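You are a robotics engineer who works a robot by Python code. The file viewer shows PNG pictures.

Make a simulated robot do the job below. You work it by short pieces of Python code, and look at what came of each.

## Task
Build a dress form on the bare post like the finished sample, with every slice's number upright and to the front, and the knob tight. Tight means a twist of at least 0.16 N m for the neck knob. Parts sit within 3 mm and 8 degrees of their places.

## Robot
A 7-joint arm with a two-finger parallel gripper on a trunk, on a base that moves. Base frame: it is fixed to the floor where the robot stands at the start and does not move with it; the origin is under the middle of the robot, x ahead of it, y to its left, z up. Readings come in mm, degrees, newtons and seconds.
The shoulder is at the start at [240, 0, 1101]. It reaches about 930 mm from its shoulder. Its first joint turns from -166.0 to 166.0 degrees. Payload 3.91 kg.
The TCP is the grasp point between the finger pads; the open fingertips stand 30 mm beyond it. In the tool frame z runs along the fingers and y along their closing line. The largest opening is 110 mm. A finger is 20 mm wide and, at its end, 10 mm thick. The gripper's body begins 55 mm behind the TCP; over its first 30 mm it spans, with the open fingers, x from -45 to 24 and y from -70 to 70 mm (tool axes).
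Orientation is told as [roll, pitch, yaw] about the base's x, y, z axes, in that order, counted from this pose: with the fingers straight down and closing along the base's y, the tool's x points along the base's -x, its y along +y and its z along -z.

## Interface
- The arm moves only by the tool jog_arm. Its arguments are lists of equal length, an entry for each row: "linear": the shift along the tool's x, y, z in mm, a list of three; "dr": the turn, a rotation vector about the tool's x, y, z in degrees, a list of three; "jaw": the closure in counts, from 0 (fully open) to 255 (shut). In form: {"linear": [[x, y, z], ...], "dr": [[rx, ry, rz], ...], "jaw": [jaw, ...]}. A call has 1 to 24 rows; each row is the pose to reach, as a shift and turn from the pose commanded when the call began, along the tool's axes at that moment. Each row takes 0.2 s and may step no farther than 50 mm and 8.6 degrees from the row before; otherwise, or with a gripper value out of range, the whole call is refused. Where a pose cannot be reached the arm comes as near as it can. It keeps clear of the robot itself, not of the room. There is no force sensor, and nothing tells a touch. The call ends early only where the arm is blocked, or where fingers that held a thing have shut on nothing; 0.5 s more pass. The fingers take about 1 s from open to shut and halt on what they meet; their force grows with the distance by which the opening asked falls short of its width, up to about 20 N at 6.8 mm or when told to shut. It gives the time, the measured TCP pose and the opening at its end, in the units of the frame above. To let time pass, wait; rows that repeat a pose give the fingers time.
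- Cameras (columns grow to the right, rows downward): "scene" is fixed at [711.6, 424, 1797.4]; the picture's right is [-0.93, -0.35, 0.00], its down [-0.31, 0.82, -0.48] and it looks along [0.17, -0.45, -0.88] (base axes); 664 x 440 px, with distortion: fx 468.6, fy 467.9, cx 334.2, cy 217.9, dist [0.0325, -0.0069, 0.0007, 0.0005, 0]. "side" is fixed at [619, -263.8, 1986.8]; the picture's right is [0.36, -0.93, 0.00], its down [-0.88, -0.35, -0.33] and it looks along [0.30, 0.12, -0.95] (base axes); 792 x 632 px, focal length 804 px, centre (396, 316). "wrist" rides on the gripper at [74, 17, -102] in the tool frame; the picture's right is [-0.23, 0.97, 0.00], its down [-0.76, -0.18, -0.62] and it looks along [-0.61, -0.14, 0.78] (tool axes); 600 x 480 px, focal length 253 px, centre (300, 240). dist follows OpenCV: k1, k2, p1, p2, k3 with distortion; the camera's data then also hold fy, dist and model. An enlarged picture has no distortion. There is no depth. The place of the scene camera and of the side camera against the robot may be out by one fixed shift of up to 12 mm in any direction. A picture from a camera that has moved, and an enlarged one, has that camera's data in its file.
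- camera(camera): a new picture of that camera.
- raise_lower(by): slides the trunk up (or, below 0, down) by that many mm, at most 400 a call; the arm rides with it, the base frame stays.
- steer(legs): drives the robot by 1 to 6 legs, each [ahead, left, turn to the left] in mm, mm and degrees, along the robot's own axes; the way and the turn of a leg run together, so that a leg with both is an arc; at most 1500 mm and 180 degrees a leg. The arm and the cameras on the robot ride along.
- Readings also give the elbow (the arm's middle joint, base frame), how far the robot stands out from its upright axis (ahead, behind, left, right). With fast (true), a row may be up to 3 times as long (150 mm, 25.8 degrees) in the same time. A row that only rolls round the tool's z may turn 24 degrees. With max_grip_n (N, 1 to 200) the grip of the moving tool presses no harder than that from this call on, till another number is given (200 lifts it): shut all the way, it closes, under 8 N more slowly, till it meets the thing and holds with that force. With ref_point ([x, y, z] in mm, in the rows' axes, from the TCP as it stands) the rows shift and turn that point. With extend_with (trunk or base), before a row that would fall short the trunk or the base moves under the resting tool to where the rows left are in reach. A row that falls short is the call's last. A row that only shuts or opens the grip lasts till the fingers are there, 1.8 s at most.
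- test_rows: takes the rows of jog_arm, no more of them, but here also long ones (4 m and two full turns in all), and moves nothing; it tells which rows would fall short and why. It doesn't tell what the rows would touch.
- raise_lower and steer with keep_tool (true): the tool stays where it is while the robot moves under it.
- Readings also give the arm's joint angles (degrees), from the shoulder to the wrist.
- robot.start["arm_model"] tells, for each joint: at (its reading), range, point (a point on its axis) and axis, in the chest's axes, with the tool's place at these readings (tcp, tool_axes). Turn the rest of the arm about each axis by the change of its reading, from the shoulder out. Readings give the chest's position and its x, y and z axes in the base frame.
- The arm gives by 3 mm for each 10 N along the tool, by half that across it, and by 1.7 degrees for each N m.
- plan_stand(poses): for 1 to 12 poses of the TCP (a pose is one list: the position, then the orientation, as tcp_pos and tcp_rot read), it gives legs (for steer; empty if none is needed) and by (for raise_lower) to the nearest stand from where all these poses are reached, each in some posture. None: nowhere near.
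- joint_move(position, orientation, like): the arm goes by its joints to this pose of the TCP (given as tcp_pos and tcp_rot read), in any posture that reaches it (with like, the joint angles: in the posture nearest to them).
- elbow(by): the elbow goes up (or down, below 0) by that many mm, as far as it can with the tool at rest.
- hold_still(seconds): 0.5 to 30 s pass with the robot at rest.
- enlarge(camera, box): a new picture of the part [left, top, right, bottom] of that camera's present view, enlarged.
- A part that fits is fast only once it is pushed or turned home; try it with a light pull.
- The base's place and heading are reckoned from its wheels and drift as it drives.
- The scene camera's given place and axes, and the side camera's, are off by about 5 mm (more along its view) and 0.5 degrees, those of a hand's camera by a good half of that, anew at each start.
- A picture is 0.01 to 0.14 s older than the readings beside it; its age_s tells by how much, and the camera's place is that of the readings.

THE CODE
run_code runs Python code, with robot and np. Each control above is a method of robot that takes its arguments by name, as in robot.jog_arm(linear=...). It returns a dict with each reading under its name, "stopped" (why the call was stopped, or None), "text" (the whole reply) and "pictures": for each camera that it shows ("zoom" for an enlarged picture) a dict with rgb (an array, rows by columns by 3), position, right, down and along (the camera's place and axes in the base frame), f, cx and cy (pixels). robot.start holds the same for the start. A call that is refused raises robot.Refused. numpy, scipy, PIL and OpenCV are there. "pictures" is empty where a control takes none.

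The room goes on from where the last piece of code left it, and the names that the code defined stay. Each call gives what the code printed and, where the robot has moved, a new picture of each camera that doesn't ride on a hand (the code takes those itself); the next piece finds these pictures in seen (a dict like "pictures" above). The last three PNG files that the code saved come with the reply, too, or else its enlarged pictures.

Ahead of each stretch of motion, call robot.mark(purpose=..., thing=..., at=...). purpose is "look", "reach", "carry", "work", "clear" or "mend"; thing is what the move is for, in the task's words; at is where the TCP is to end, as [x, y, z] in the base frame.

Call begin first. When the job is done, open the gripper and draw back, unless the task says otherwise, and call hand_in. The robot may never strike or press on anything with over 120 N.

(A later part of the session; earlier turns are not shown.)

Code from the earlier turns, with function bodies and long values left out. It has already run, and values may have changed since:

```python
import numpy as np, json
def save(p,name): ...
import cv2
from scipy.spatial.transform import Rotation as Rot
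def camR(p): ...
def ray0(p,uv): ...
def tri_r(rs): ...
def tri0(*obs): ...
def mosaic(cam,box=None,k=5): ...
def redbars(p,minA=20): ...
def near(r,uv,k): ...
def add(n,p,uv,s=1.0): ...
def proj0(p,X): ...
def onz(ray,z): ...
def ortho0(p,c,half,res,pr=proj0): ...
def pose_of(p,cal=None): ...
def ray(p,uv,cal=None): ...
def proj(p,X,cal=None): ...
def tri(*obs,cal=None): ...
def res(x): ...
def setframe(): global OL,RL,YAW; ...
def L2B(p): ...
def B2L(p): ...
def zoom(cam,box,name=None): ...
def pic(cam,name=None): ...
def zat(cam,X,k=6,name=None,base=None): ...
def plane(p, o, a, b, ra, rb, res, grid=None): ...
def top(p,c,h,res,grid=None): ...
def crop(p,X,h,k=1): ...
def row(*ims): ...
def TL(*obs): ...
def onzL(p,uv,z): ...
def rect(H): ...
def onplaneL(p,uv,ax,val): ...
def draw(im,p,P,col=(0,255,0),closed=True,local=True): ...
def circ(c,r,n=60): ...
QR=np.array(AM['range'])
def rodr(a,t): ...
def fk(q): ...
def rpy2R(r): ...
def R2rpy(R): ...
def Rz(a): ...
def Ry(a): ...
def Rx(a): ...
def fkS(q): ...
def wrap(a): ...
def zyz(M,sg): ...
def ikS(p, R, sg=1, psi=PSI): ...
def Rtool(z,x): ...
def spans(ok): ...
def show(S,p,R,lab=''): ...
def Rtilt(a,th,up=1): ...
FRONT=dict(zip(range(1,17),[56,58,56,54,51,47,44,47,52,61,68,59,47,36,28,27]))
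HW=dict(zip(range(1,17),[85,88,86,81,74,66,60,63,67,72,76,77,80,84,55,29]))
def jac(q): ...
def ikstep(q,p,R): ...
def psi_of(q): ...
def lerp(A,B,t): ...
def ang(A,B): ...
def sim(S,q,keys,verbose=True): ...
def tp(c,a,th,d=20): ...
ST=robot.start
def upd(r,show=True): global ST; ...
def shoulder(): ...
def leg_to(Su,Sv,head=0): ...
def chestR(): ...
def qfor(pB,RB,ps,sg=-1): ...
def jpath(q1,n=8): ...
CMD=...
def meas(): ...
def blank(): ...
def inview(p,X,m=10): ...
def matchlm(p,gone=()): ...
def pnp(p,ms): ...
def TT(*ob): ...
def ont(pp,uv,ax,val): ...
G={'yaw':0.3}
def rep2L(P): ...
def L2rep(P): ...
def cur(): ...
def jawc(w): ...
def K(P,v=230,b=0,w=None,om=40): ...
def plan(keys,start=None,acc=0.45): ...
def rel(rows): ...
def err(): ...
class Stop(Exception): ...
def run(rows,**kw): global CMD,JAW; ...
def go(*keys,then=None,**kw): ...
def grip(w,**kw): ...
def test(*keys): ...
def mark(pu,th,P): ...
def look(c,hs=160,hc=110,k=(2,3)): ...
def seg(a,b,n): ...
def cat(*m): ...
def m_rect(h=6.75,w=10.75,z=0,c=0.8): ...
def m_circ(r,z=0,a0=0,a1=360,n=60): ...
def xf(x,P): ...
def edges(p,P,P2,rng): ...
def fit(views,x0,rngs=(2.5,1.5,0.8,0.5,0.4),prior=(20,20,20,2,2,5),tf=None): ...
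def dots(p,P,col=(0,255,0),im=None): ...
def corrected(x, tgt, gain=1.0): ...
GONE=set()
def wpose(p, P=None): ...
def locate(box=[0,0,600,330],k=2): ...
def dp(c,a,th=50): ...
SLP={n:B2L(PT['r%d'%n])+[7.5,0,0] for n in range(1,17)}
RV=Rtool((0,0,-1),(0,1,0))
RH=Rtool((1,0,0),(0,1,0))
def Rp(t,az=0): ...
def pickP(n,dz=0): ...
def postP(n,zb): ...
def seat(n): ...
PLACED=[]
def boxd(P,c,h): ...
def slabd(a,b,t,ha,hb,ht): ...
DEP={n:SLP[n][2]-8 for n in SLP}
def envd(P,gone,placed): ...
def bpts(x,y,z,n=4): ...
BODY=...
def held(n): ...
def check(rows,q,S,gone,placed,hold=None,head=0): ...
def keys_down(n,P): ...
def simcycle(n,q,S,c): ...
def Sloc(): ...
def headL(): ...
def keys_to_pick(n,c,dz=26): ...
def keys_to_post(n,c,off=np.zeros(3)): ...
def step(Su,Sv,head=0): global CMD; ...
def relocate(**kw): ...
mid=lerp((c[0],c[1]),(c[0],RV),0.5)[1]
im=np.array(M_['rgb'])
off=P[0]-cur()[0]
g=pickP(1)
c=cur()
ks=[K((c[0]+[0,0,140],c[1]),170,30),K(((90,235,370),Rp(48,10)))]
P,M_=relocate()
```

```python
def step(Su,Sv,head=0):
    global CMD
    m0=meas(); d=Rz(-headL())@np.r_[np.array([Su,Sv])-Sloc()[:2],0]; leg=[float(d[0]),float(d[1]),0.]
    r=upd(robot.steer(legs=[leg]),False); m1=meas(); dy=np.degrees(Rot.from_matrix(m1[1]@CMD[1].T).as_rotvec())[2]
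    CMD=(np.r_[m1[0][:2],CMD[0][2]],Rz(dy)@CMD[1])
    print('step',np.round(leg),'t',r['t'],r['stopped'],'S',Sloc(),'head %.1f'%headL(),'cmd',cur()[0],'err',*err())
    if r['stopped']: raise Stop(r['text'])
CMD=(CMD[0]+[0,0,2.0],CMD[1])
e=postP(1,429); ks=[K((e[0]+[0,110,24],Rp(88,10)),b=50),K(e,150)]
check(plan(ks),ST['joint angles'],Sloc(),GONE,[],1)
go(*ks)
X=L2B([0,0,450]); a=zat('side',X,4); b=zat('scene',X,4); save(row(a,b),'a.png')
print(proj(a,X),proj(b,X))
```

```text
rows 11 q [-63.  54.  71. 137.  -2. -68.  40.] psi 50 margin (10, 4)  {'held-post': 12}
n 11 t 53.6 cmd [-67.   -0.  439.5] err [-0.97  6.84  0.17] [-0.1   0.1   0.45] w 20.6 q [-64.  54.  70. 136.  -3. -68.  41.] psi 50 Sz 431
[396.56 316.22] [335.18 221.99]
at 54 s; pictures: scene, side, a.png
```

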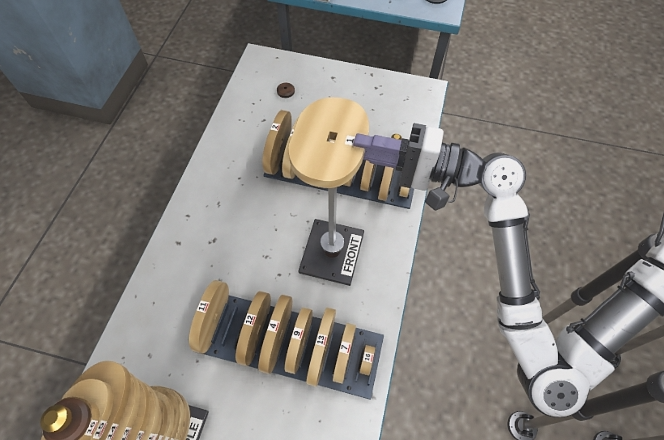

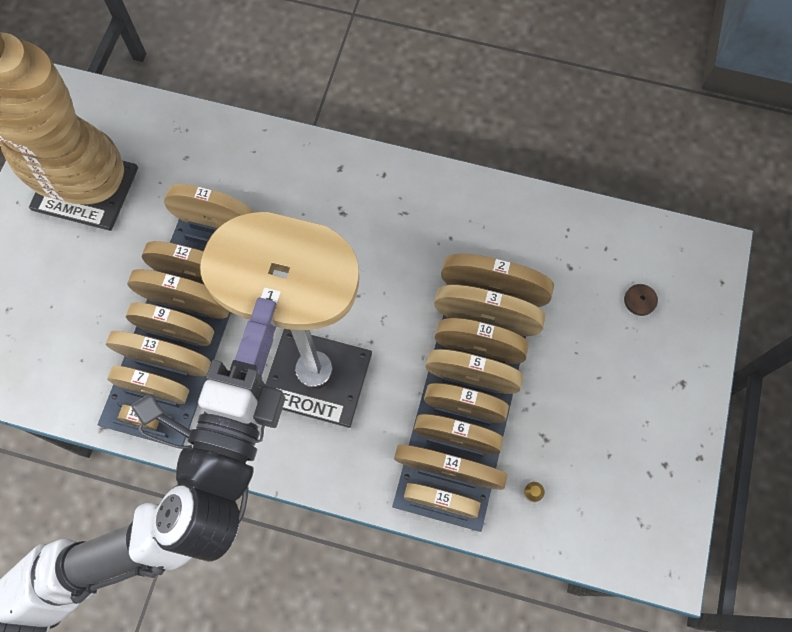

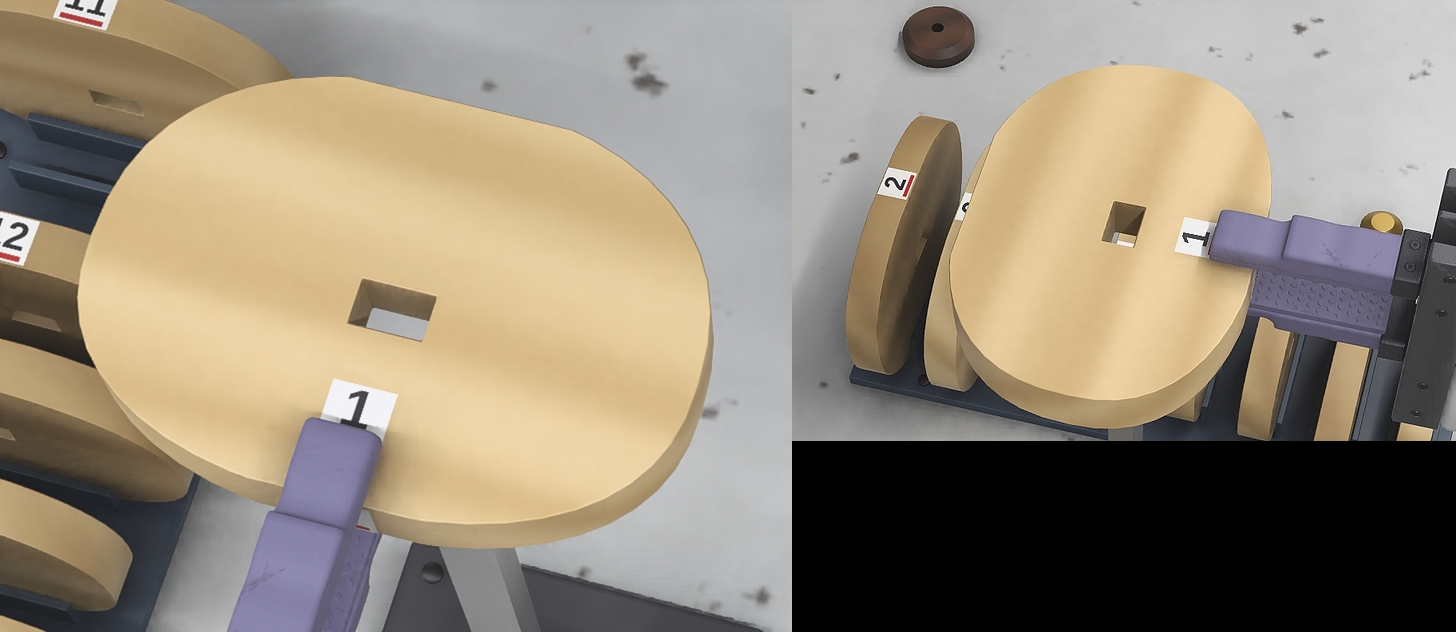

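```python
def findhole(p,z,half=22):
    I=cv2.cvtColor(top(p,(0,0,z),half,0.2),cv2.COLOR_RGB2GRAY).astype(np.float32)
    T=np.ones((88,128),np.float32);T[10:-10,10:-10]=0
    I=np.abs(top(p,(0,0,z),half,0.2).astype(np.float32)-np.median(top(p,(0,0,z),half,0.2).reshape(-1,3),0))[...,0]
    r=cv2.matchTemplate(-np.minimum(I,40),T,cv2.TM_CCOEFF_NORMED); j=np.unravel_index(r.argmax(),r.shape)
    return proj(p,L2B([half-(j[0]+44)*.2,half-(j[1]+64)*.2,z])),r.max()
def fitslice(n,z,a=None,b=None):
    X=L2B([0,0,z])
    if a is None: a=zat('side',X,4); b=zat('scene',X,4.5)
    (ua,sa),(ub,sb)=findhole(a,z),findhole(b,z); c,rr=TL((a,ua),(b,ub)); print('hole',c,rr,'%.2f %.2f'%(sa,sb))
    mr=m_rect(); x=fit([(a,mr),(b,mr)],np.r_[c,0,0,0],(1.2,0.7,0.5),(20,20,20,.5,.5,5))
    t=np.radians(np.r_[np.linspace(28,160,45),np.linspace(200,332,45)]); back=DEP[n]-FRONT[n]
    mo=(np.stack([t,0*t,0*t+1000],1),np.tile([.1,0,0],(len(t),1))); m=cat(mr,mo,seg((back,-0.3*HW[n],0),(back,0.3*HW[n],0),14))
    def tf(x,P):
        P=P.copy(); k=P[:,2]>500; t=P[k,0]; e=2/x[9]; P[(~k)&(P[:,0]>10),0]+=x[10]
        P[k]=np.stack([x[8]+x[7]*np.sign(np.cos(t))*np.abs(np.cos(t))**e,x[6]*np.sign(np.sin(t))*np.abs(np.sin(t))**e,0*t],1); return xf(x,P)
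    bb=DEP[n]/1.96
    x=fit([(a,m),(b,m)],np.r_[x,HW[n],bb,bb-FRONT[n],2.5,0],(3,2,1.2,0.7,0.5),(20,20,20,3,3,5,3,3,3,.3,2),tf)
    ims=[]
    for p in(a,b):
        q=dict(p,rgb=dots(p,tf(x,m[0]))); ims.append(cv2.resize(q['rgb'],None,fx=330/q['rgb'].shape[0],fy=330/q['rgb'].shape[0],interpolation=cv2.INTER_AREA))
    return x,row(*ims)
x,im=fitslice(1,450,a,b); save(im,'a.png')
P,M_=locate()
```

```text
Traceback (most recent call last):
  File "code33", line 24, in <module>
    x,im=fitslice(1,450,a,b); save(im,'a.png')
         ~~~~~~~~^^^^^^^^^^^
  File "code33", line 11, in fitslice
    (ua,sa),(ub,sb)=findhole(a,z),findhole(b,z); c,rr=TL((a,ua),(b,ub)); print('hole',c,rr,'%.2f %.2f'%(sa,sb))
                    ~~~~~~~~^^^^^
  File "code33", line 6, in findhole
    r=cv2.matchTemplate(-np.minimum(I,40),T,cv2.TM_CCOEFF_NORMED); j=np.unravel_index(r.argmax(),r.shape)
cv2.error: OpenCV(4.12.0) /io/opencv/modules/imgproc/src/templmatch.cpp:1168: error: (-215:Assertion failed) (depth == CV_8U || depth == CV_32F) && type == _templ.type() && _img.dims() <= 2 in function 'matchTemplate'
at 54 s; pictures: none, as the robot has not moved
```

```python
def findhole(p,z,half=22):
    I=top(p,(0,0,z),half,0.2).astype(np.float32)
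    T=np.zeros((88,128),np.float32);T[10:-10,10:-10]=1
    med=np.median(I.reshape(-1,3),0); D=np.linalg.norm(I-med,axis=2); D=np.minimum(D,70).astype(np.float32)
    r=cv2.matchTemplate(D,T,cv2.TM_CCOEFF_NORMED); j=np.unravel_index(r.argmax(),r.shape)
    return proj(p,L2B([half-(j[0]+44)*.2,half-(j[1]+64)*.2,z])),r.max()
x,im=fitslice(1,450,a,b); save(im,'a.png')
P,M_=locate()
```

```text
hole [  1.07   1.69 450.46] [0.16, 0.16] 0.94 0.90
fit [  1.     1.73 450.53   1.32  -0.96   0.69] inl 0.76 med 0.070
fit [  1.04   1.7  450.27  -0.17   0.35   0.43  85.53  59.19   3.19   2.48   0.07] inl 0.55 med 0.110
locate n 9 e 0.09 true-cmd [-0.28  1.35  0.99] [-0.13  0.09  0.35]
at 54 s; pictures: a.png
```

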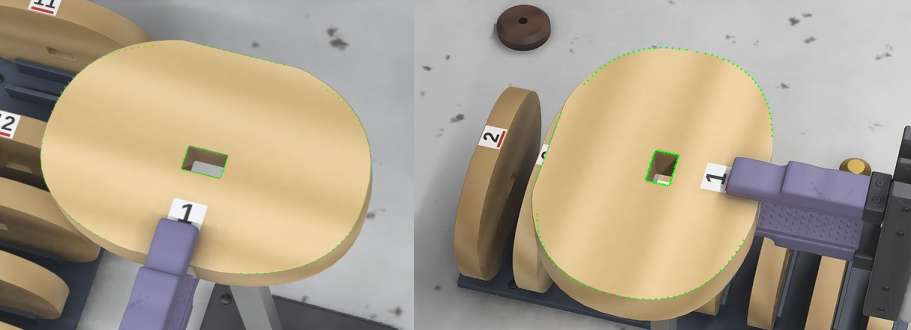

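```python
def downkeys(x,ztop,lat=(0,0)):
    ks=[K(corrected(x,(0,0,440),0.8),60,3),K(corrected(x,(0,0,max(ztop+0.5,400)),0.8),60)]
    if ztop<370: ks.append(K(corrected(x,(lat[0],lat[1],ztop+12),0.8),190))
    ks.append(K(corrected(x,(lat[0],lat[1],ztop),0.8),60)); return ks
ks=downkeys(x,83.5)
check(plan(ks),ST['joint angles'],Sloc(),GONE,[]); test(*ks)
go(*ks)
P,M_=locate(); a,b=look((-20,0,70),310,215,(0.8,1.15)); save(row(a,b,pic('wrist')),'a.png')
```

```text
rows 15 q [-120.   18.  132.  106.   62.  -14.   15.] psi 20 margin (10, 4)  {'body-table': 11}
15 rows: every row is in reach
n 15 t 57.7 cmd [-67.99  -1.27  72.4 ] err [-0.01  6.81 -0.13] [-0.14  0.08  0.09] w 20.6 q [-119.   18.  130.  106.   61.  -14.   16.] psi 21 Sz 431
locate n 3 e 0.11 true-cmd [0.34 0.96 1.41] [-0.1   0.2   0.08]
at 58 s; pictures: scene, side, a.png
```

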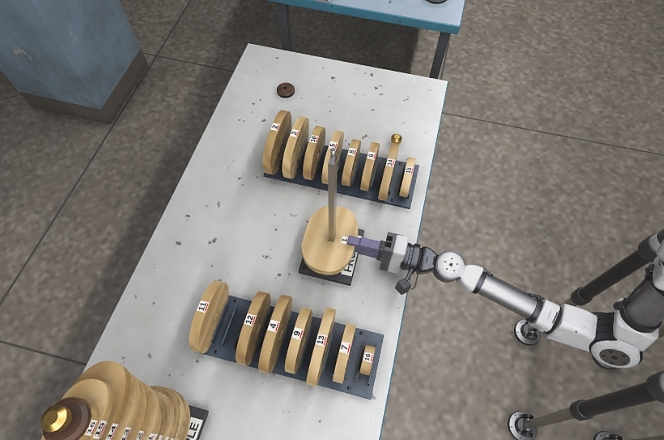

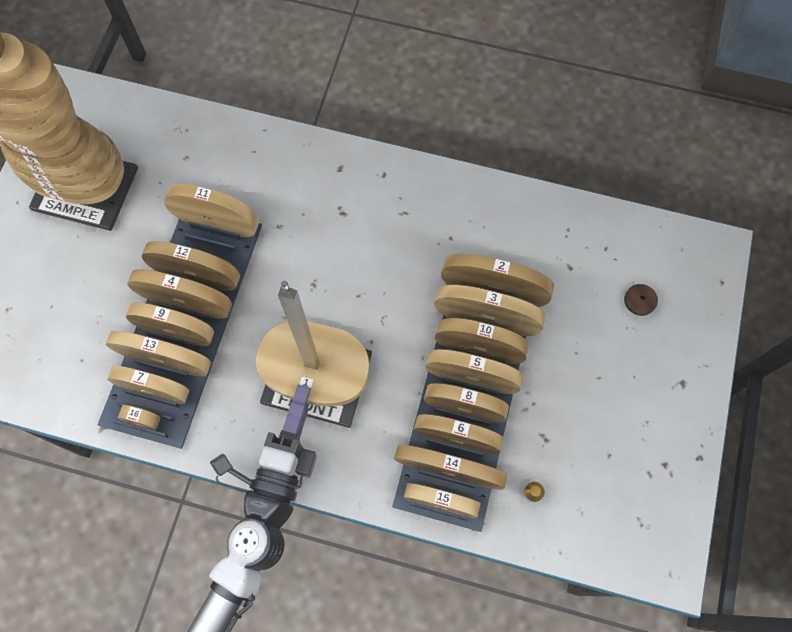

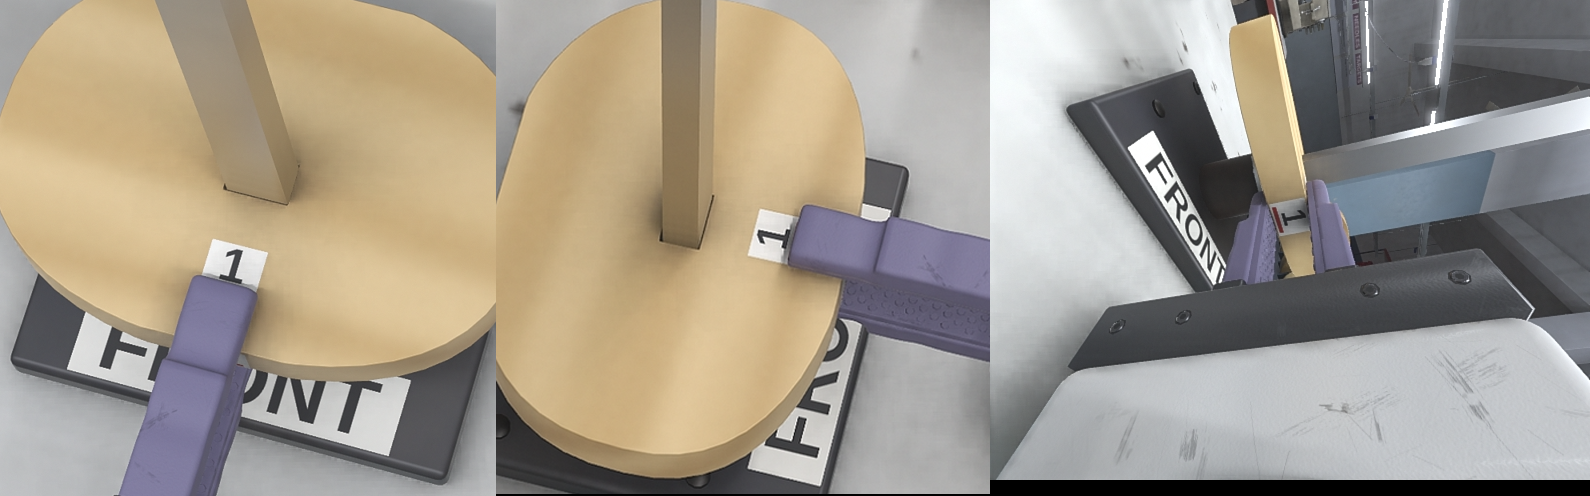

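```python
def jcheck(P,ps,gone,placed,hold=None,q0=None,S=None):
    S=Sloc() if S is None else np.array(S,float);H=Rz(headL()); q0=np.array(ST['joint angles'] if q0 is None else q0)
    q1=ikS(H.T@(P[0]-S),H.T@P[1],-1,np.array([float(ps)]))[0][0]; worst={};tr=[]
    for t in np.linspace(0,1,41):
        p,R,E,W=fkS(q0+(q1-q0)*t);p=H@p+S;R=H@R;E=H@E+S;W=H@W+S;tr.append(p)
        parts={'body':(p+BODY@R.T,0),'fing':(p+np.vstack([bpts((-10,10),(18*s,28*s),(-50,30),3) for s in(1,-1)])@R.T,0),'arm':(np.vstack([np.linspace(E,W,12),np.linspace(S,E,8)]),62)}
        if hold: parts['held']=(p+held(hold)@R.T,0)
        for nm,(Q,r) in parts.items():
            for o,d in envd(Q,gone,placed).items(): worst[(nm,o)]=min(worst.get((nm,o),999),d.min()-r)
    print('  jq',q1.round(),'m %.0f'%np.minimum(q1-QR[:,0],QR[:,1]-q1).min(),{'%s-%s'%k:round(float(v)) for k,v in sorted(worst.items(),key=lambda kv:kv[1])[:5] if v<40},[t.round().astype(int).tolist() for t in tr[::10]])
    return q1,min(worst.values())
def jmove(P,q1):
    global CMD
    pB,RB=L2rep(P); r=upd(robot.joint_move(position=pB.tolist(),orientation=R2rpy(RB).tolist(),like=[float(v) for v in q1]),False); CMD=(pB,RB)
    print('jmove t',r['t'],r['stopped'],'cmd',cur()[0],'err',*err(),'q',np.round(r['joint angles']),'psi %.0f'%psi_of(r['joint angles']))
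    if r['stopped']: raise Stop(r['text'])
def labelz(n):
    # height and place of slice n's red bar in the stack, from both fixed cameras
    X=L2B([-FRONT[n],0,seat(n)+3]); ob=[]
    for cam in('side','scene'):
        p=zat(cam,X); rb=redbars(p,6)
        if len(rb):
            d=np.linalg.norm(rb[:,:2]-proj(p,X),axis=1); i=d.argmin()
            if d[i]<25: ob.append((p,rb[i,:2]))
    return TL(*ob) if len(ob)==2 else None
def toplabel(n,dz=0):
    X=L2B([-FRONT[n]*0.62,0,seat(n)+21+dz]); ob=[];ims=[]
    for cam in('side','scene'):
        p=zat(cam,X); rb=redbars(p,15); ims.append(top(p,(-20,0,seat(n)+21),45,0.35))
        if len(rb):
            d=np.linalg.norm(rb[:,:2]-proj(p,X),axis=1); i=d.argmin(); ob.append((p,rb[i,:2]))
    r=TL(*ob) if len(ob)==2 else None; print('top of',n,r,'should be z',seat(n)+21); return r,row(*ims)
c=cur(); mark('clear','slice 1',(c[0]+[-40,0,0],c[1]))
grip(35)
PLACED.append(1)
mark('reach','slice 2',pickP(2))
ks=[K((c[0]+[-42,0,1],c[1]),90,14),K(((-115,-165,205),Rp(55,-8)))]
q=check(plan(ks),ST['joint angles'],Sloc(),GONE,PLACED)
jcheck(pickP(2,45),80,GONE,PLACED,q0=q,S=(-468,-115,431))
go(*ks)
r,im=toplabel(1); save(im,'a.png')
```

```text
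n 1 t 59.1 cmd [-67.99  -1.27  72.4 ] err [ 0.02  7.11 -0.13] [-0.14  0.08  0.09] w 35.6 q [-119.   18.  130.  106.   61.  -14.   16.] psi 21 Sz 431
  rows 9 q [-43.  21.  73. 131.   4. -87.  61.] psi 21 margin (7, 3)  {'fing-st1': 7, 'body-table': 11}
  jq [-13.  83.  82.  46. -80. -91.  57.] m 24 {'fing-sl3': -10, 'fing-sl10': -10, 'fing-sl5': -10, 'fing-sl2': -10, 'body-sl5': -9} [[20, -273, 205], [58, -305, 101], [100, -281, 53], [154, -248, 84], [209, -239, 189]]
n 9 t 61.5 cmd [-115. -165.  205.] err [0.32 5.53 1.17] [0.03 0.2  0.15] w 35.6 q [-47.  25.  77. 130.   2. -87.  58.] psi 26 Sz 431
top of 1 (array([-37.57,   0.02,  82.84]), [0.04, 0.04]) should be z 83
at 62 s; pictures: scene, side, a.png
```

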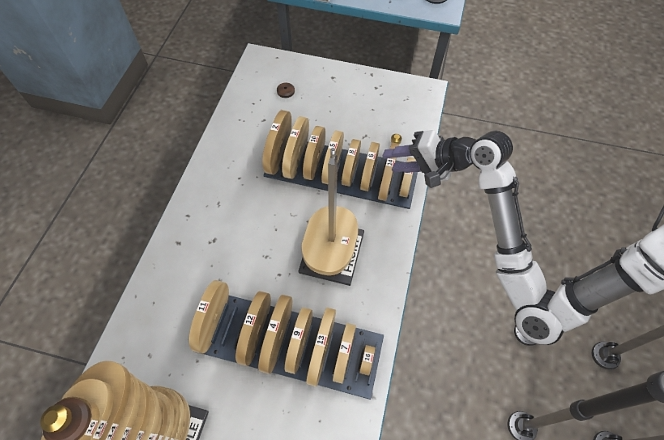

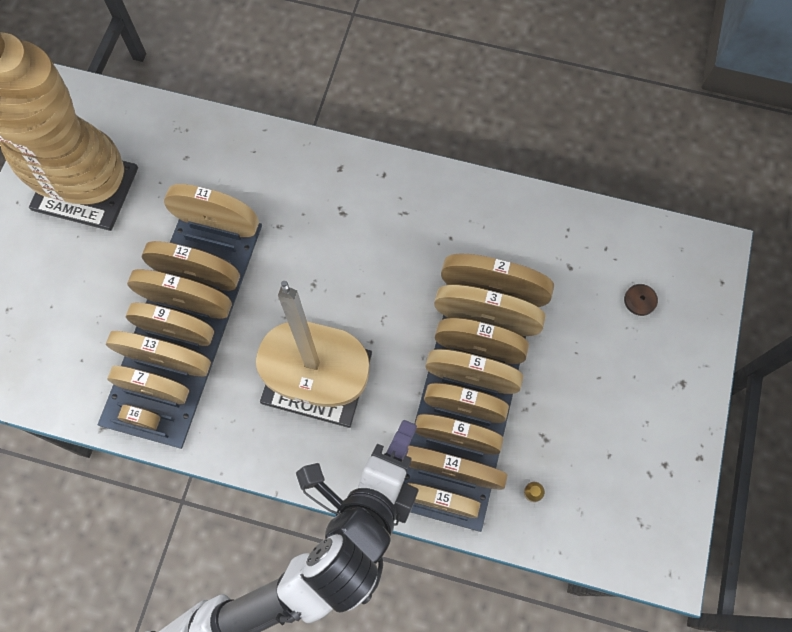

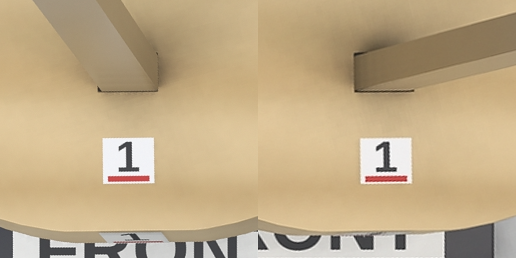

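```python
S=np.array([-468,-115,431.]); c=cur(); c2=(c[0]+S-Sloc(),c[1])
for ks in([K(((200,-239,205),Rp(2)),b=40),K(pickP(2,30),120)],[K(((90,-250,215),Rp(5)),b=60),K(((200,-239,205),Rp(0)),b=40),K(pickP(2,30),120)],[K(((200,-245,225),Rp(40)),b=30),K(pickP(2,30),120)]):
    q=check(plan(ks,c2),ST['joint angles'],S,GONE,PLACED)
for ps in(60,80,95):
    q=ikS(pickP(2)[0]-S,RV,-1,np.array([float(ps)]))[0][0]; print(ps,fkS(q)[2]+S)
    ks=[K(pickP(2,138),170,30),K(((120,-265,375),Rp(48,-10)))]
    q=check(plan(ks,pickP(2)),q,S,{1,2},PLACED,2)
    S2=np.array([-600,-60,431.]); e=postP(2,429); c3=(ks[-1]['p']+S2-S,ks[-1]['R'])
    q=check(plan([K((e[0]+[0,-110,24],Rp(88,-10)),b=50),K(e,150)],c3),q,S2,{1,2},PLACED,2)
    q=check(plan([K(postP(2,98))],e),q,S2,{1,2},PLACED)
blank()
```

```text
rows 10 q [  -6.   69.   45.   46.  -43. -103.   64.] psi 41 margin (8, 6)  {'fing-sl2': 13}
  rows 12 q [  -7.   70.   50.   46.  -48. -101.   63.] psi 47 margin (1, 6)  {'fing-sl2': 13}
  rows 15 q [  -6.   69.   45.   46.  -42. -103.   64.] psi 41 margin (12, 6)  {'fing-sl2': 13}
60 [-119.37  -87.9   338.47]
  rows 12 q [-33.  72.  64. 112. -40. -92.  40.] psi 60 margin (10, 6)  {'held-rackR': -4, 'fing-sl3': 11, 'held-table': 18}
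  rows 11 q [-72.  53.  71. 137.  -9. -62.  44.] psi 49 margin (10, 4)  {'held-post': 12}
  rows 10 q [-120.   21.  126.  112.   32.  -13.   42.] psi 24 margin (10, 4)  {'fing-st1': -2}
80 [-113.21  -76.54  371.95]
  rows 12 q [-40.  90.  78. 112. -52. -78.  27.] psi 84 margin (19, 6)  {'held-rackR': -4, 'fing-sl3': 11, 'held-table': 18, 'arm-post': 21}
  rows 11 q [-78.  75.  82. 137.  -5. -59.  19.] psi 73 margin (10, 4)  {'held-post': 12}
  rows 10 q [-99.  38. 120. 112.  57. -27.   1.] psi 47 margin (10, 4)  {'fing-st1': -2}
95 [-109.84  -75.97  398.72]
  rows 12 q [-41. 106.  89. 112. -60. -65.  18.] psi 103 margin (18, 2)  {'held-rackR': -4, 'fing-sl3': 11, 'held-table': 18}
  rows 11 q [-79.  91.  89. 137.  -1. -58.  -0.] psi 91 margin (10, 4)  {'held-post': 12}
  rows 10 q [-83.  57. 124. 112.  58. -47. -19.] psi 75 margin (10, 4)  {'fing-st1': -2}
at 62 s; pictures: a.png
```

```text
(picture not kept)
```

```python
def elbow_to(ps):
    q=np.array(ST['joint angles']); p,R,E,W=fkS(q); E2=ikS(p,R,-1,np.array([float(ps)]))[2][0]
    r=upd(robot.elbow(by=float(E2[2]-E[2])),False); print('elbow by %.0f'%(E2[2]-E[2]),'t',r['t'],r['stopped'],'q',np.round(r['joint angles']),'psi %.0f'%psi_of(r['joint angles']),'err',*err())
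step(-470,-140)
P,M_=relocate()
ks=[K(((200,-239,208),Rp(2)),b=40),K(pickP(2,32),120)]
check(plan(ks),ST['joint angles'],Sloc(),GONE,PLACED)
go(*ks)
elbow_to(98)
P,M_=locate()
def showpick(n,P,M_):
    im=np.array(M_['rgb'])
    draw(im,M_,SLP[n]+np.array([[10.5,11,0],[10.5,-11,0],[-10.5,-11,0],[-10.5,11,0]]))
    return im[250:600,400:800]
save(showpick(2,P,M_),'a.png')
```

```text
step [ 135. -130.    0.] t 63.5 None S [-470.56 -138.19  431.57] head -0.3 cmd [  21.15 -288.68  205.  ] err [0.   0.   1.27] [0.13 0.18 0.  ]
locate n 12 e 0.14 true-cmd [ 3.71 -5.11  1.23] [0.09 0.09 0.17]
G {'yaw': np.float64(0.6898402774980592), 't': array([ 3.34, -7.03, -0.3 ])}
  rows 10 q [  -9.   68.   46.   49.  -43. -104.   66.] psi 42 margin (7, 6)  {'fing-sl2': 15}
n 10 t 66.0 cmd [ 209.09 -239.08  175.55] err [-1.72 -0.5   0.72] [ 0.2   0.1  -0.08] w 35.6 q [  -9.   68.   45.   49.  -42. -105.   66.] psi 41 Sz 432
elbow by 106 t 67.7 None q [-16.  89.  98.  49. -95. -83.  57.] psi 97 err [-1.33 -0.63  0.42] [ 0.1  -0.   -0.09]
locate n 16 e 0.19 true-cmd [-0.86 -0.52  1.6 ] [0.2  0.06 0.04]
at 68 s; pictures: scene, side, a.png
```

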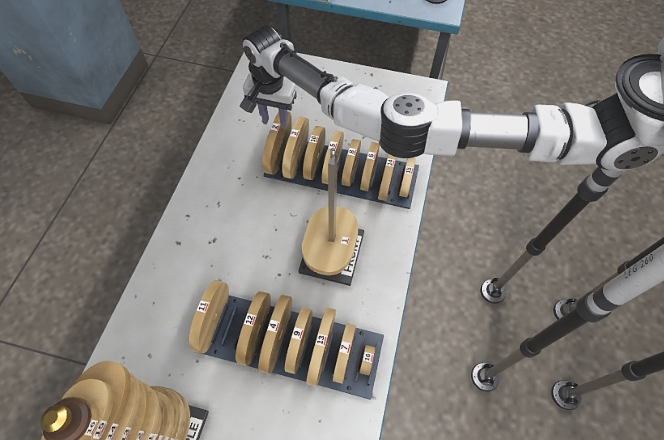

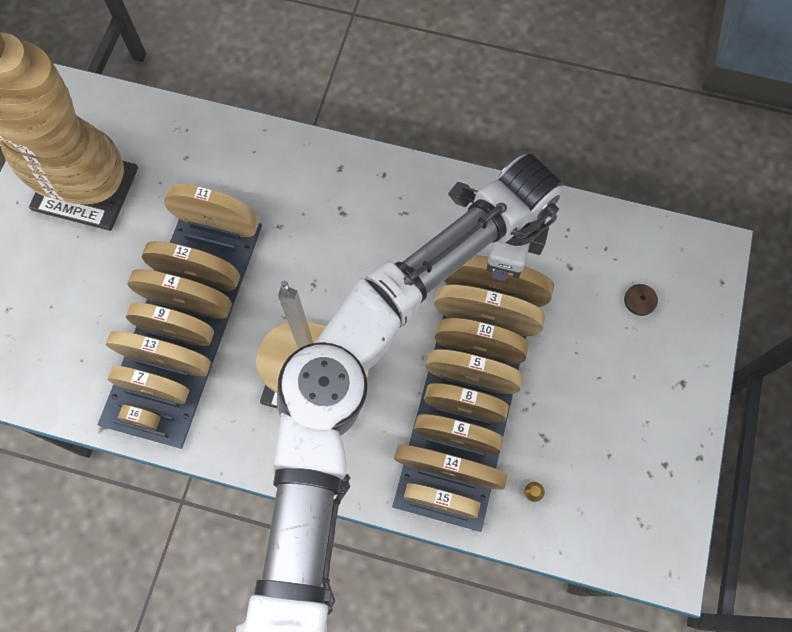

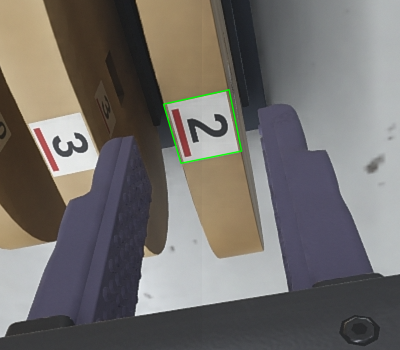

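```python
def grab(n,P):
    off=P[0]-cur()[0]; g=pickP(n); go(K((g[0]-off,g[1]),70),then=0)
    assert 17<ST['gripper_width']<23
    GONE.add(n); mark('carry','slice %d'%n,postP(n,seat(n)+15))
grab(2,P)
c=cur(); ks=[K((c[0]+[0,0,138],c[1]),170,30),K(((95,-235,375),Rp(48,-10)))]
for S2 in(np.array([-538,-175,431.]),):
    q=check(plan(ks),ST['joint angles'],Sloc(),GONE,PLACED,2)
    e=postP(2,429); d=S2-Sloc(); c3=(ks[-1]['p']+d,ks[-1]['R'])
    k2=[K((e[0]+[0,-110,24],Rp(88,-10)),b=50),K(e,150)]
    q=check(plan(k2,c3),q,S2,GONE,PLACED,2)
    q=check(plan([K(postP(2,98))],e),q,S2,GONE,PLACED)
    k3=keys_to_pick(3,postP(2,98))
    q,_=simcycle(3,q,S2,postP(2,98))
    sh=lambda k:dict(k,p=k['p']-d)
    test(*ks,*[sh(k) for k in k2+[K(postP(2,98))]+k3])
blank()
```

```text
n 5 t 70.2 cmd [ 209.95 -238.56  141.94] err [-0.94 -0.67  1.92] [ 0.1   0.1  -0.18] w 20.5 q [-16.  86.  98.  47. -93. -81.  58.] psi 96 Sz 433
  rows 12 q [-52. 106.  87. 119. -61. -63.  20.] psi 102 margin (18, 2)  {'held-rackR': -6, 'fing-sl3': 12, 'held-table': 16}
  rows 11 q [-103.   81.   85.  139.  -12.  -37.   17.] psi 79 margin (4, 4)  {'held-post': 12}
  rows 10 q [-128.   36.  123.  114.   32.   -3.   29.] psi 45 margin (8, 4)  {'fing-st1': -2}
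slice 3 [-538. -175.  431.]
  rows 20 q [-13.  79.  81.  36. -77. -87.  67.] psi 78 margin (6, 4)  {'fing-st2': -8, 'fing-st1': -2, 'fing-sl10': 11}
  rows 20 q [-98.  59.  76. 139. -27. -45.  48.] psi 57 margin (5, 4)  {'held-rackR': -5, 'fing-sl10': 11, 'held-post': 12, 'held-table': 17}
  rows 13 q [-128.   36.  122.  117.   -3.   -6.   63.] psi 43 margin (8, 4)  {}
45 rows: every row is in reach
at 70 s; pictures: scene, side, a.png
```

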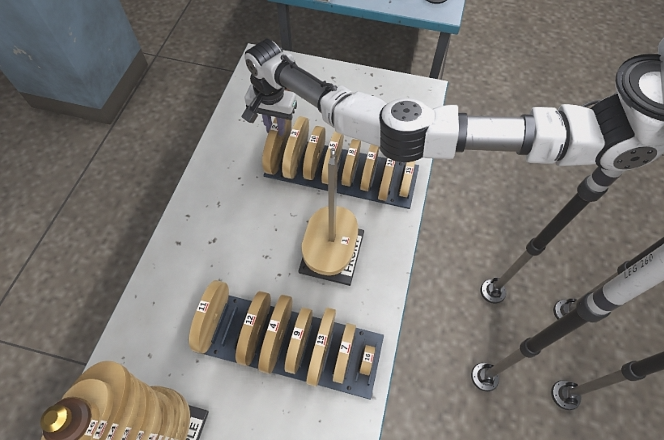

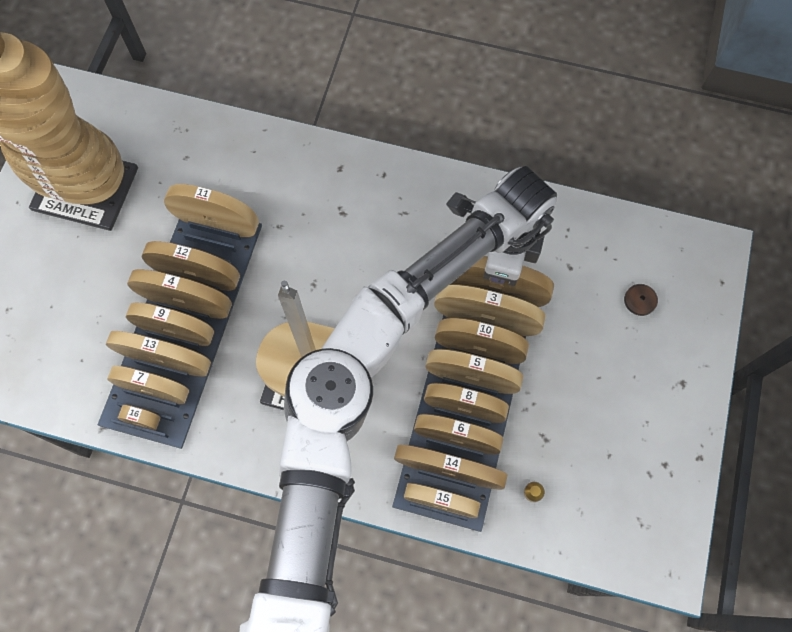

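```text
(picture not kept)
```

```python
def fitslice(n,z,P=None):
    X=L2B([0,0,z]); a=zat('side',X,4); b=zat('scene',X,4.5)
    (ua,sa),(ub,sb)=findhole(a,z),findhole(b,z); c,rr=TL((a,ua),(b,ub)); print('hole',c,rr,'%.2f %.2f'%(sa,sb))
    assert rr[0]<0.8 and min(sa,sb)>0.55
    mr=m_rect(); r0=np.degrees(Rot.from_matrix(rep2L(meas())[1]@RH.T).as_rotvec())+[0,0.25,0]
    t=np.radians(np.r_[np.linspace(32,160,45),np.linspace(200,328,45)]); back=DEP[n]-FRONT[n]
    mo=(np.stack([t,0*t,0*t+1000],1),np.tile([.1,0,0],(len(t),1))); m=cat(mr,mo,seg((back,-0.3*HW[n],0),(back,0.3*HW[n],0),14))
    def tf(x,P):
        P=P.copy(); k=P[:,2]>500; t=P[k,0]; e=2/x[9]; P[(~k)&(P[:,0]>10),0]+=x[10]
        P[k]=np.stack([np.where(np.cos(t)>0,x[8],-x[7])*np.abs(np.cos(t))**e,x[6]*np.sign(np.sin(t))*np.abs(np.sin(t))**e,0*t],1); return xf(x,P)
    x=fit([(a,m),(b,m)],np.r_[c,r0,HW[n],FRONT[n],back*1.025,2.5,0],(2,1.5,1.0,0.7,0.5),(.5,.5,.5,1,1,2,3,3,3,.3,2),tf)
    ims=[cv2.resize(dots(p,tf(x,m[0])),None,fx=300/p['rgb'].shape[0],fy=300/p['rgb'].shape[0],interpolation=cv2.INTER_AREA) for p in(a,b)]
    print('tool rot',r0)
    return x,row(*ims)
go(*ks)
step(-540,-165)
P,M_=relocate()
e=postP(2,429); k2=[K((e[0]+[0,-105,24],Rp(88,-18)),b=50),K(e,150)]
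q=check(plan(k2),ST['joint angles'],Sloc(),GONE,PLACED,2)
go(*k2)
x,im=fitslice(2,450); save(im,'a.png')
ks=downkeys(x,seat(2)+21+16); q=check(plan(ks),ST['joint angles'],Sloc(),GONE,[]); simcycle(3,q,Sloc(),postP(2,98)); test(*ks,*keys_to_pick(3,postP(2,98)))
```

```text
n 12 t 73.0 cmd [  95. -235.  375.] err [-0.61 -0.06  1.57] [0.25 0.26 0.12] w 20.5 q [-53. 108.  87. 119. -62. -61.  19.] psi 105 Sz 431
step [-73. -20.   0.] t 74.3 None S [-537.51 -163.69  432.17] head -0.2 cmd [  22.87 -253.81  375.  ] err [0.   0.   1.67] [-0.12 -0.08  0.  ]
locate n 14 e 0.21 true-cmd [-0.62 -1.32  1.28] [-0.12  0.11  0.04]
G {'yaw': np.float64(0.7278898730061145), 't': array([ 2.69, -9.03, -0.3 ])}
  rows 11 q [-101.   78.   84.  140.  -13.  -40.   21.] psi 76 margin (5, 4)  {'held-post': 12}
n 11 t 77.5 cmd [-69.   -0.  439.5] err [ 0.44 -3.37  0.27] [-0.1   0.   -0.35] w 20.5 q [-101.   77.   84.  140.  -14.  -40.   22.] psi 76 Sz 432
hole [  1.91  -3.31 448.87] [0.09, 0.09] 0.96 0.82
fit [  1.98  -3.33 448.7   -0.     0.05  -0.28  88.36  58.53  69.1    2.36   0.34] inl 0.82 med 0.089
tool rot [-0.1   0.25 -0.35]
  rows 14 q [-129.   36.  125.  115.   28.   -4.   33.] psi 44 margin (7, 4)  {}
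slice 3 [-538.19 -165.39  431.97]
  rows 20 q [-11.  77.  74.  35. -70. -88.  67.] psi 71 margin (6, 4)  {'fing-st2': -8, 'fing-st1': -2, 'fing-sl10': 11}
  rows 20 q [-95.  52.  72. 140. -29. -49.  56.] psi 49 margin (5, 4)  {'held-rackR': -5, 'fing-sl10': 11, 'held-post': 12, 'held-table': 17}
  rows 13 q [-130.   34.  123.  117.  -10.   -6.   72.] psi 40 margin (7, 4)  {}
31 rows: every row is in reach
at 78 s; pictures: scene, side, a.png
```

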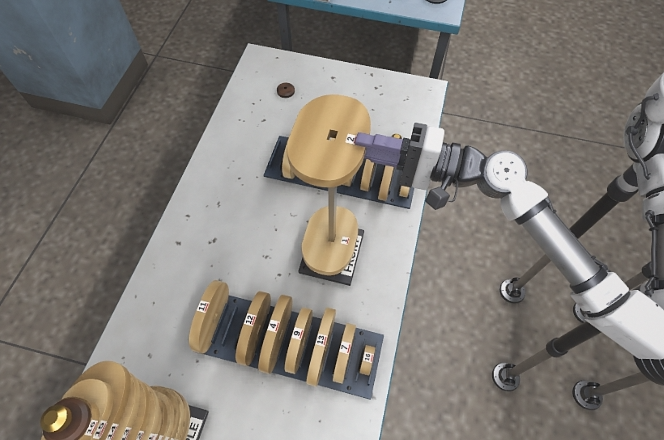

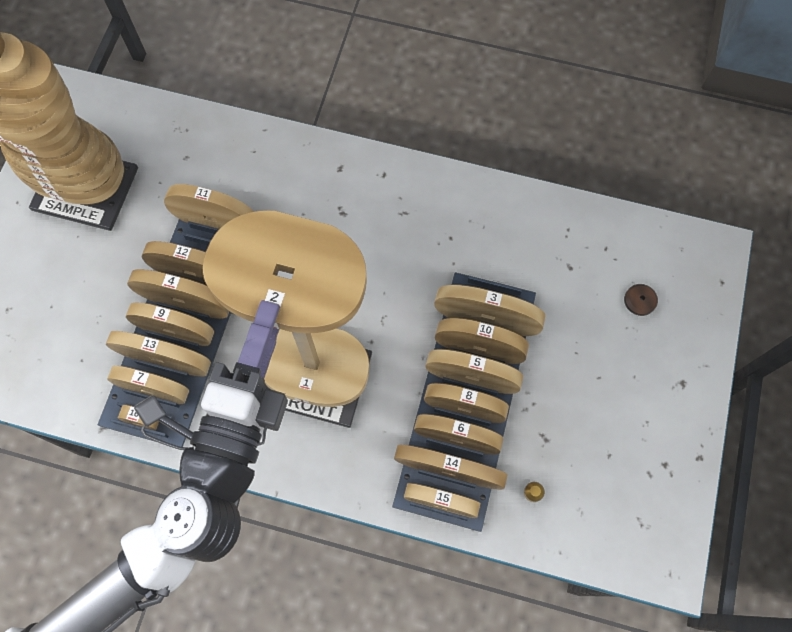

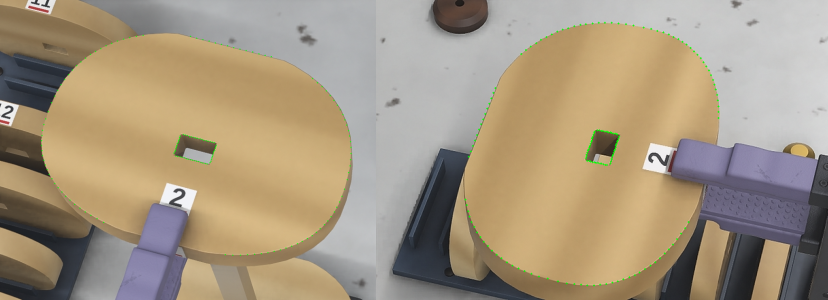

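```python
go(*ks)
def wview(): return cv2.resize(np.rot90(zoom('wrist',[215,130,385,300])['rgb'],1),None,fx=.6,fy=.6,interpolation=cv2.INTER_AREA)
i1=wview()
c=cur(); mark('clear','slice 2',(c[0]+[-40,0,0],c[1]))
grip(26.5)
i2=wview(); save(row(i1,i2),'a.png')
```

```text
n 14 t 82.3 cmd [-70.99   3.05 110.75] err [ 0.61 -3.34  1.72] [-0.1   0.14 -0.07] w 20.5 q [-113.   51.  125.  115.   72.  -20.  -24.] psi 66 Sz 432
n 1 t 83.4 cmd [-70.99   3.05 110.75] err [-0.74 -1.7  -1.08] [-0.    0.74 -0.17] w 28.7 q [-113.   52.  126.  115.   71.  -21.  -23.] psi 66 Sz 431
at 83 s; pictures: scene, side, a.png
```

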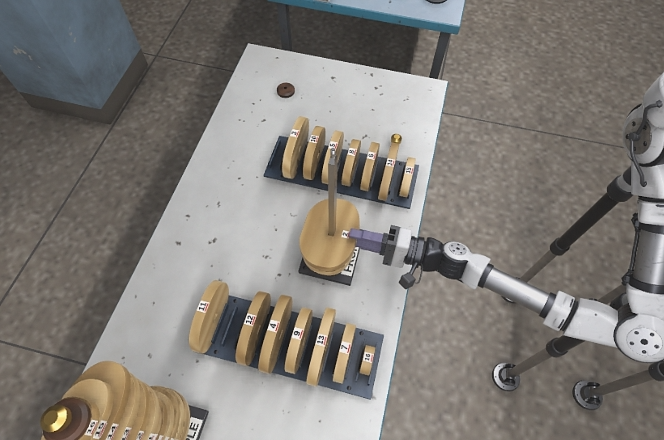

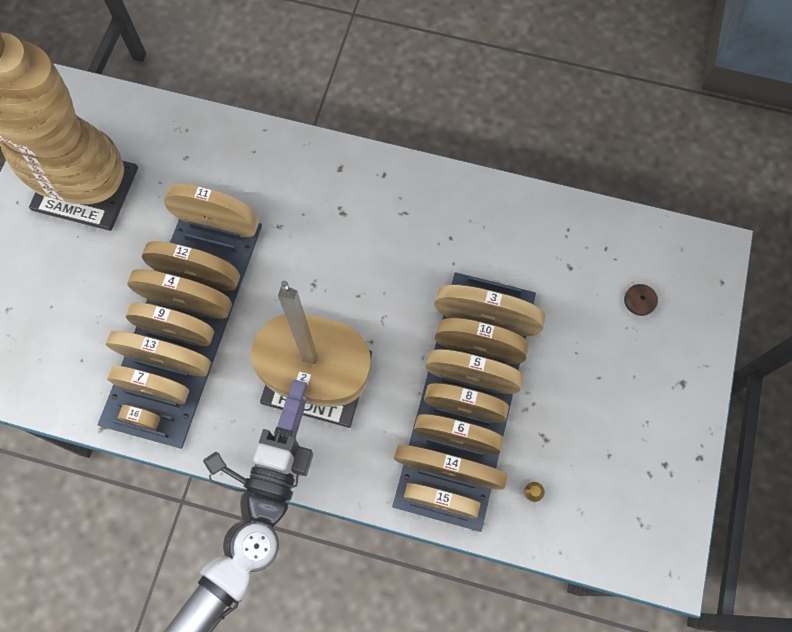

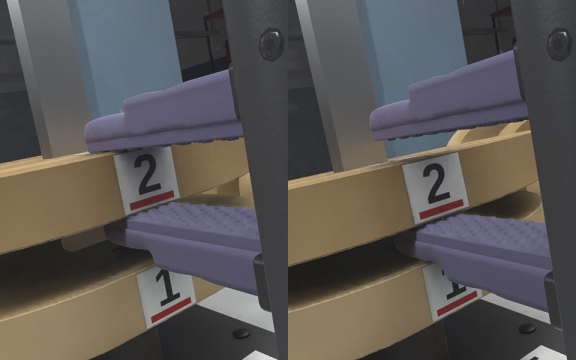

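```python
def to_pick(n,dz=30):
    c=cur(); ks=keys_to_pick(n,c,dz); ks[0]['p'][2]+=1.0; ks[0]['v']=50
    check(plan(ks),ST['joint angles'],Sloc(),GONE,PLACED[:-2] if len(PLACED)>2 else [],head=headL())
    mark('reach','slice %d'%n,pickP(n)); go(*ks)
    P,M_=locate(); r,im=toplabel(n-1); return P,row(showpick(n,P,M_),im)
PLACED.append(2)
P,im=to_pick(3); save(im,'a.png')
```

```text
rows 18 q [-13.  88. 101.  38. -98. -82.  65.] psi 100 margin (6, 4)  {'fing-sl3': 13, 'fing-sl10': 21}
n 18 t 88.2 cmd [ 159.31 -239.08  164.56] err [ 1.   -1.99  1.1 ] [ 0.1  -0.1   0.15] w 35.7 q [-12.  88. 100.  37. -96. -83.  65.] psi 99 Sz 431
locate n 14 e 0.25 true-cmd [ 0.45 -1.14  1.99] [ 0.11 -0.01  0.17]
top of 2 (array([-38.75,  -0.17, 103.65]), [0.06, 0.06]) should be z 104
at 88 s; pictures: scene, side, a.png
```

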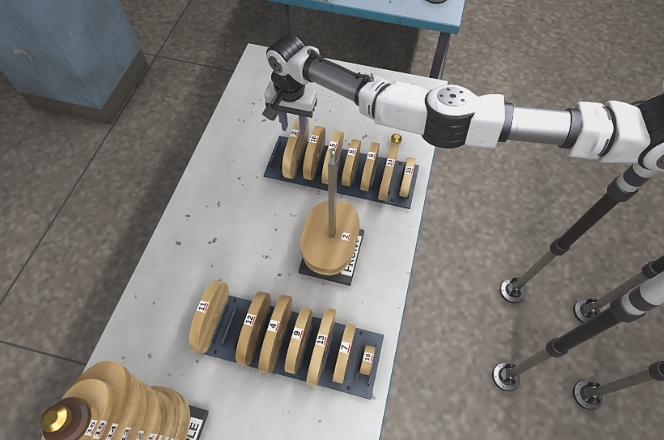

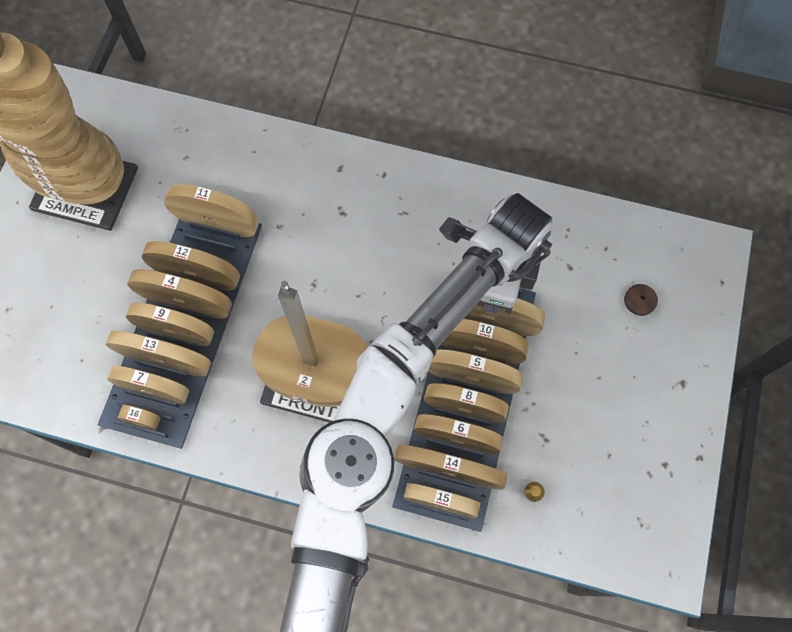

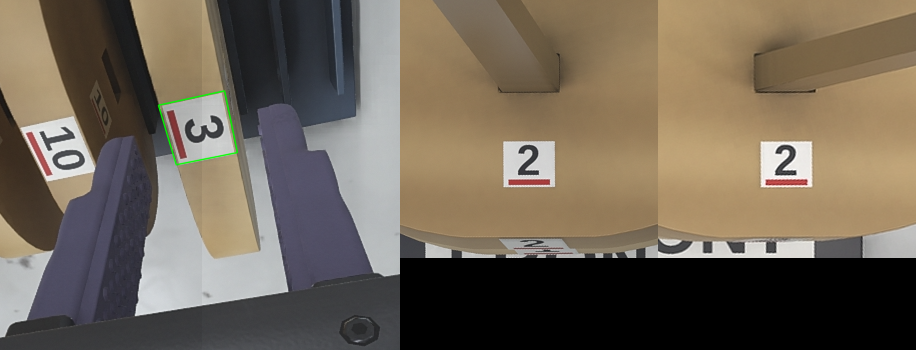

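```python
grab(3,P)
c=cur(); ks=[K((c[0]+[0,0,131],c[1]),170,30),K(((55,-235,375),Rp(48,-10)),b=100),K(((-37,-215,463),Rp(86,-15)))]
q=check(plan(ks),ST['joint angles'],Sloc(),GONE,PLACED,3)
ks=[K((c[0]+[0,0,131],c[1]),170,30),K(((20,-250,430),Rp(66,-12)))]
q=check(plan(ks),ST['joint angles'],Sloc(),GONE,PLACED,3)
SM=np.array([-570,-58,431.]); d=SM-Sloc(); e=postP(3,429); k2=[K((e[0]+[5,-90,26],Rp(86,-10)),b=40),K(e,150)]
check(plan(k2,(ks[-1]['p']+d,ks[-1]['R'])),q,SM,GONE,PLACED,3)
go(*ks); step(*SM[:2]); P,M_=relocate()
check(plan(k2),ST['joint angles'],Sloc(),GONE,PLACED,3)
go(*k2)
x,im=fitslice(3,450); save(im,'a.png')
ks=downkeys(x,seat(3)+21+17); q=check(plan(ks),ST['joint angles'],Sloc(),GONE,[]); simcycle(4,q,Sloc(),postP(3,119))
```

```text
n 4 t 89.8 cmd [ 158.85 -237.95  132.57] err [ 1.7  -1.64  0.19] [ 0.1  -0.1   0.15] w 20.5 q [-11.  85. 100.  35. -95. -80.  66.] psi 98 Sz 431
  rows 17 q [-72.  93.  82. 141. -15. -55.   7.] psi 90 margin (6, 4)  {'held-rackR': -6, 'fing-sl10': 11, 'held-table': 16}
  rows 14 q [-59. 106.  84. 127. -42. -57.  10.] psi 102 margin (16, 2)  {'held-rackR': -6, 'fing-sl10': 11, 'held-table': 16}
  rows 8 q [-82.  90.  88. 142.  -2. -60.   2.] psi 89 margin (5, 4)  {'held-post': 12}
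n 14 t 93.1 cmd [  20. -250.  430.] err [ 0.61 -1.26  0.47] [ 0.12  0.08 -0.15] w 20.4 q [-58. 104.  83. 126. -42. -59.  12.] psi 100 Sz 432
step [-31. 109.   0.] t 95.0 None S [-569.24  -59.58  432.47] head -0.4 cmd [ -10.84 -144.99  430.  ] err [0.   0.   1.97] [-0.24 -0.15 -0.  ]
locate n 24 e 0.15 true-cmd [-0.52  2.48  0.89] [-0.18 -0.04 -0.05]
G {'yaw': np.float64(0.6818294889764288), 't': array([ 2.04, -5.91, -0.3 ])}
  rows 8 q [-82.  88.  88. 142.  -2. -60.   4.] psi 87 margin (5, 4)  {'held-post': 12}
n 8 t 97.5 cmd [-67.   -0.  439.5] err [-2.29 -1.02  1.87] [-0.3  -0.3  -0.19] w 20.4 q [-82.  87.  88. 142.  -2. -60.   4.] psi 86 Sz 434
hole [ -1.52  -0.4  450.79] [0.04, 0.04] 0.93 0.85
fit [ -1.4   -0.32 450.44  -0.2   -0.26  -0.17  86.4   56.61  62.28   2.36  -0.15] inl 0.89 med 0.069
tool rot [-0.3  -0.05 -0.19]
  rows 14 q [-89.  56. 126. 119.  56. -46. -13.] psi 71 margin (6, 4)  {}
slice 4 [-570.23  -56.    433.57]
  rows 20 q [ -41.   93.  127.   39. -122.  -71.   99.] psi 126 margin (1, 2)  {'fing-st3': -8, 'fing-st2': -2, 'fing-sl9': 11, 'fing-sl12': 11, 'fing-st1': 19}
  rows 20 q [-81.  96.  91. 141.   0. -60.  -6.] psi 96 margin (0, 2)  {'held-rackL': -5, 'fing-sl12': 11, 'fing-sl9': 11, 'held-post': 12, 'held-table': 17}
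  rows 13 q [-81.  67. 127. 121.  52. -55. -19.] psi 84 margin (6, 4)  {}
at 98 s; pictures: scene, side, a.png
```

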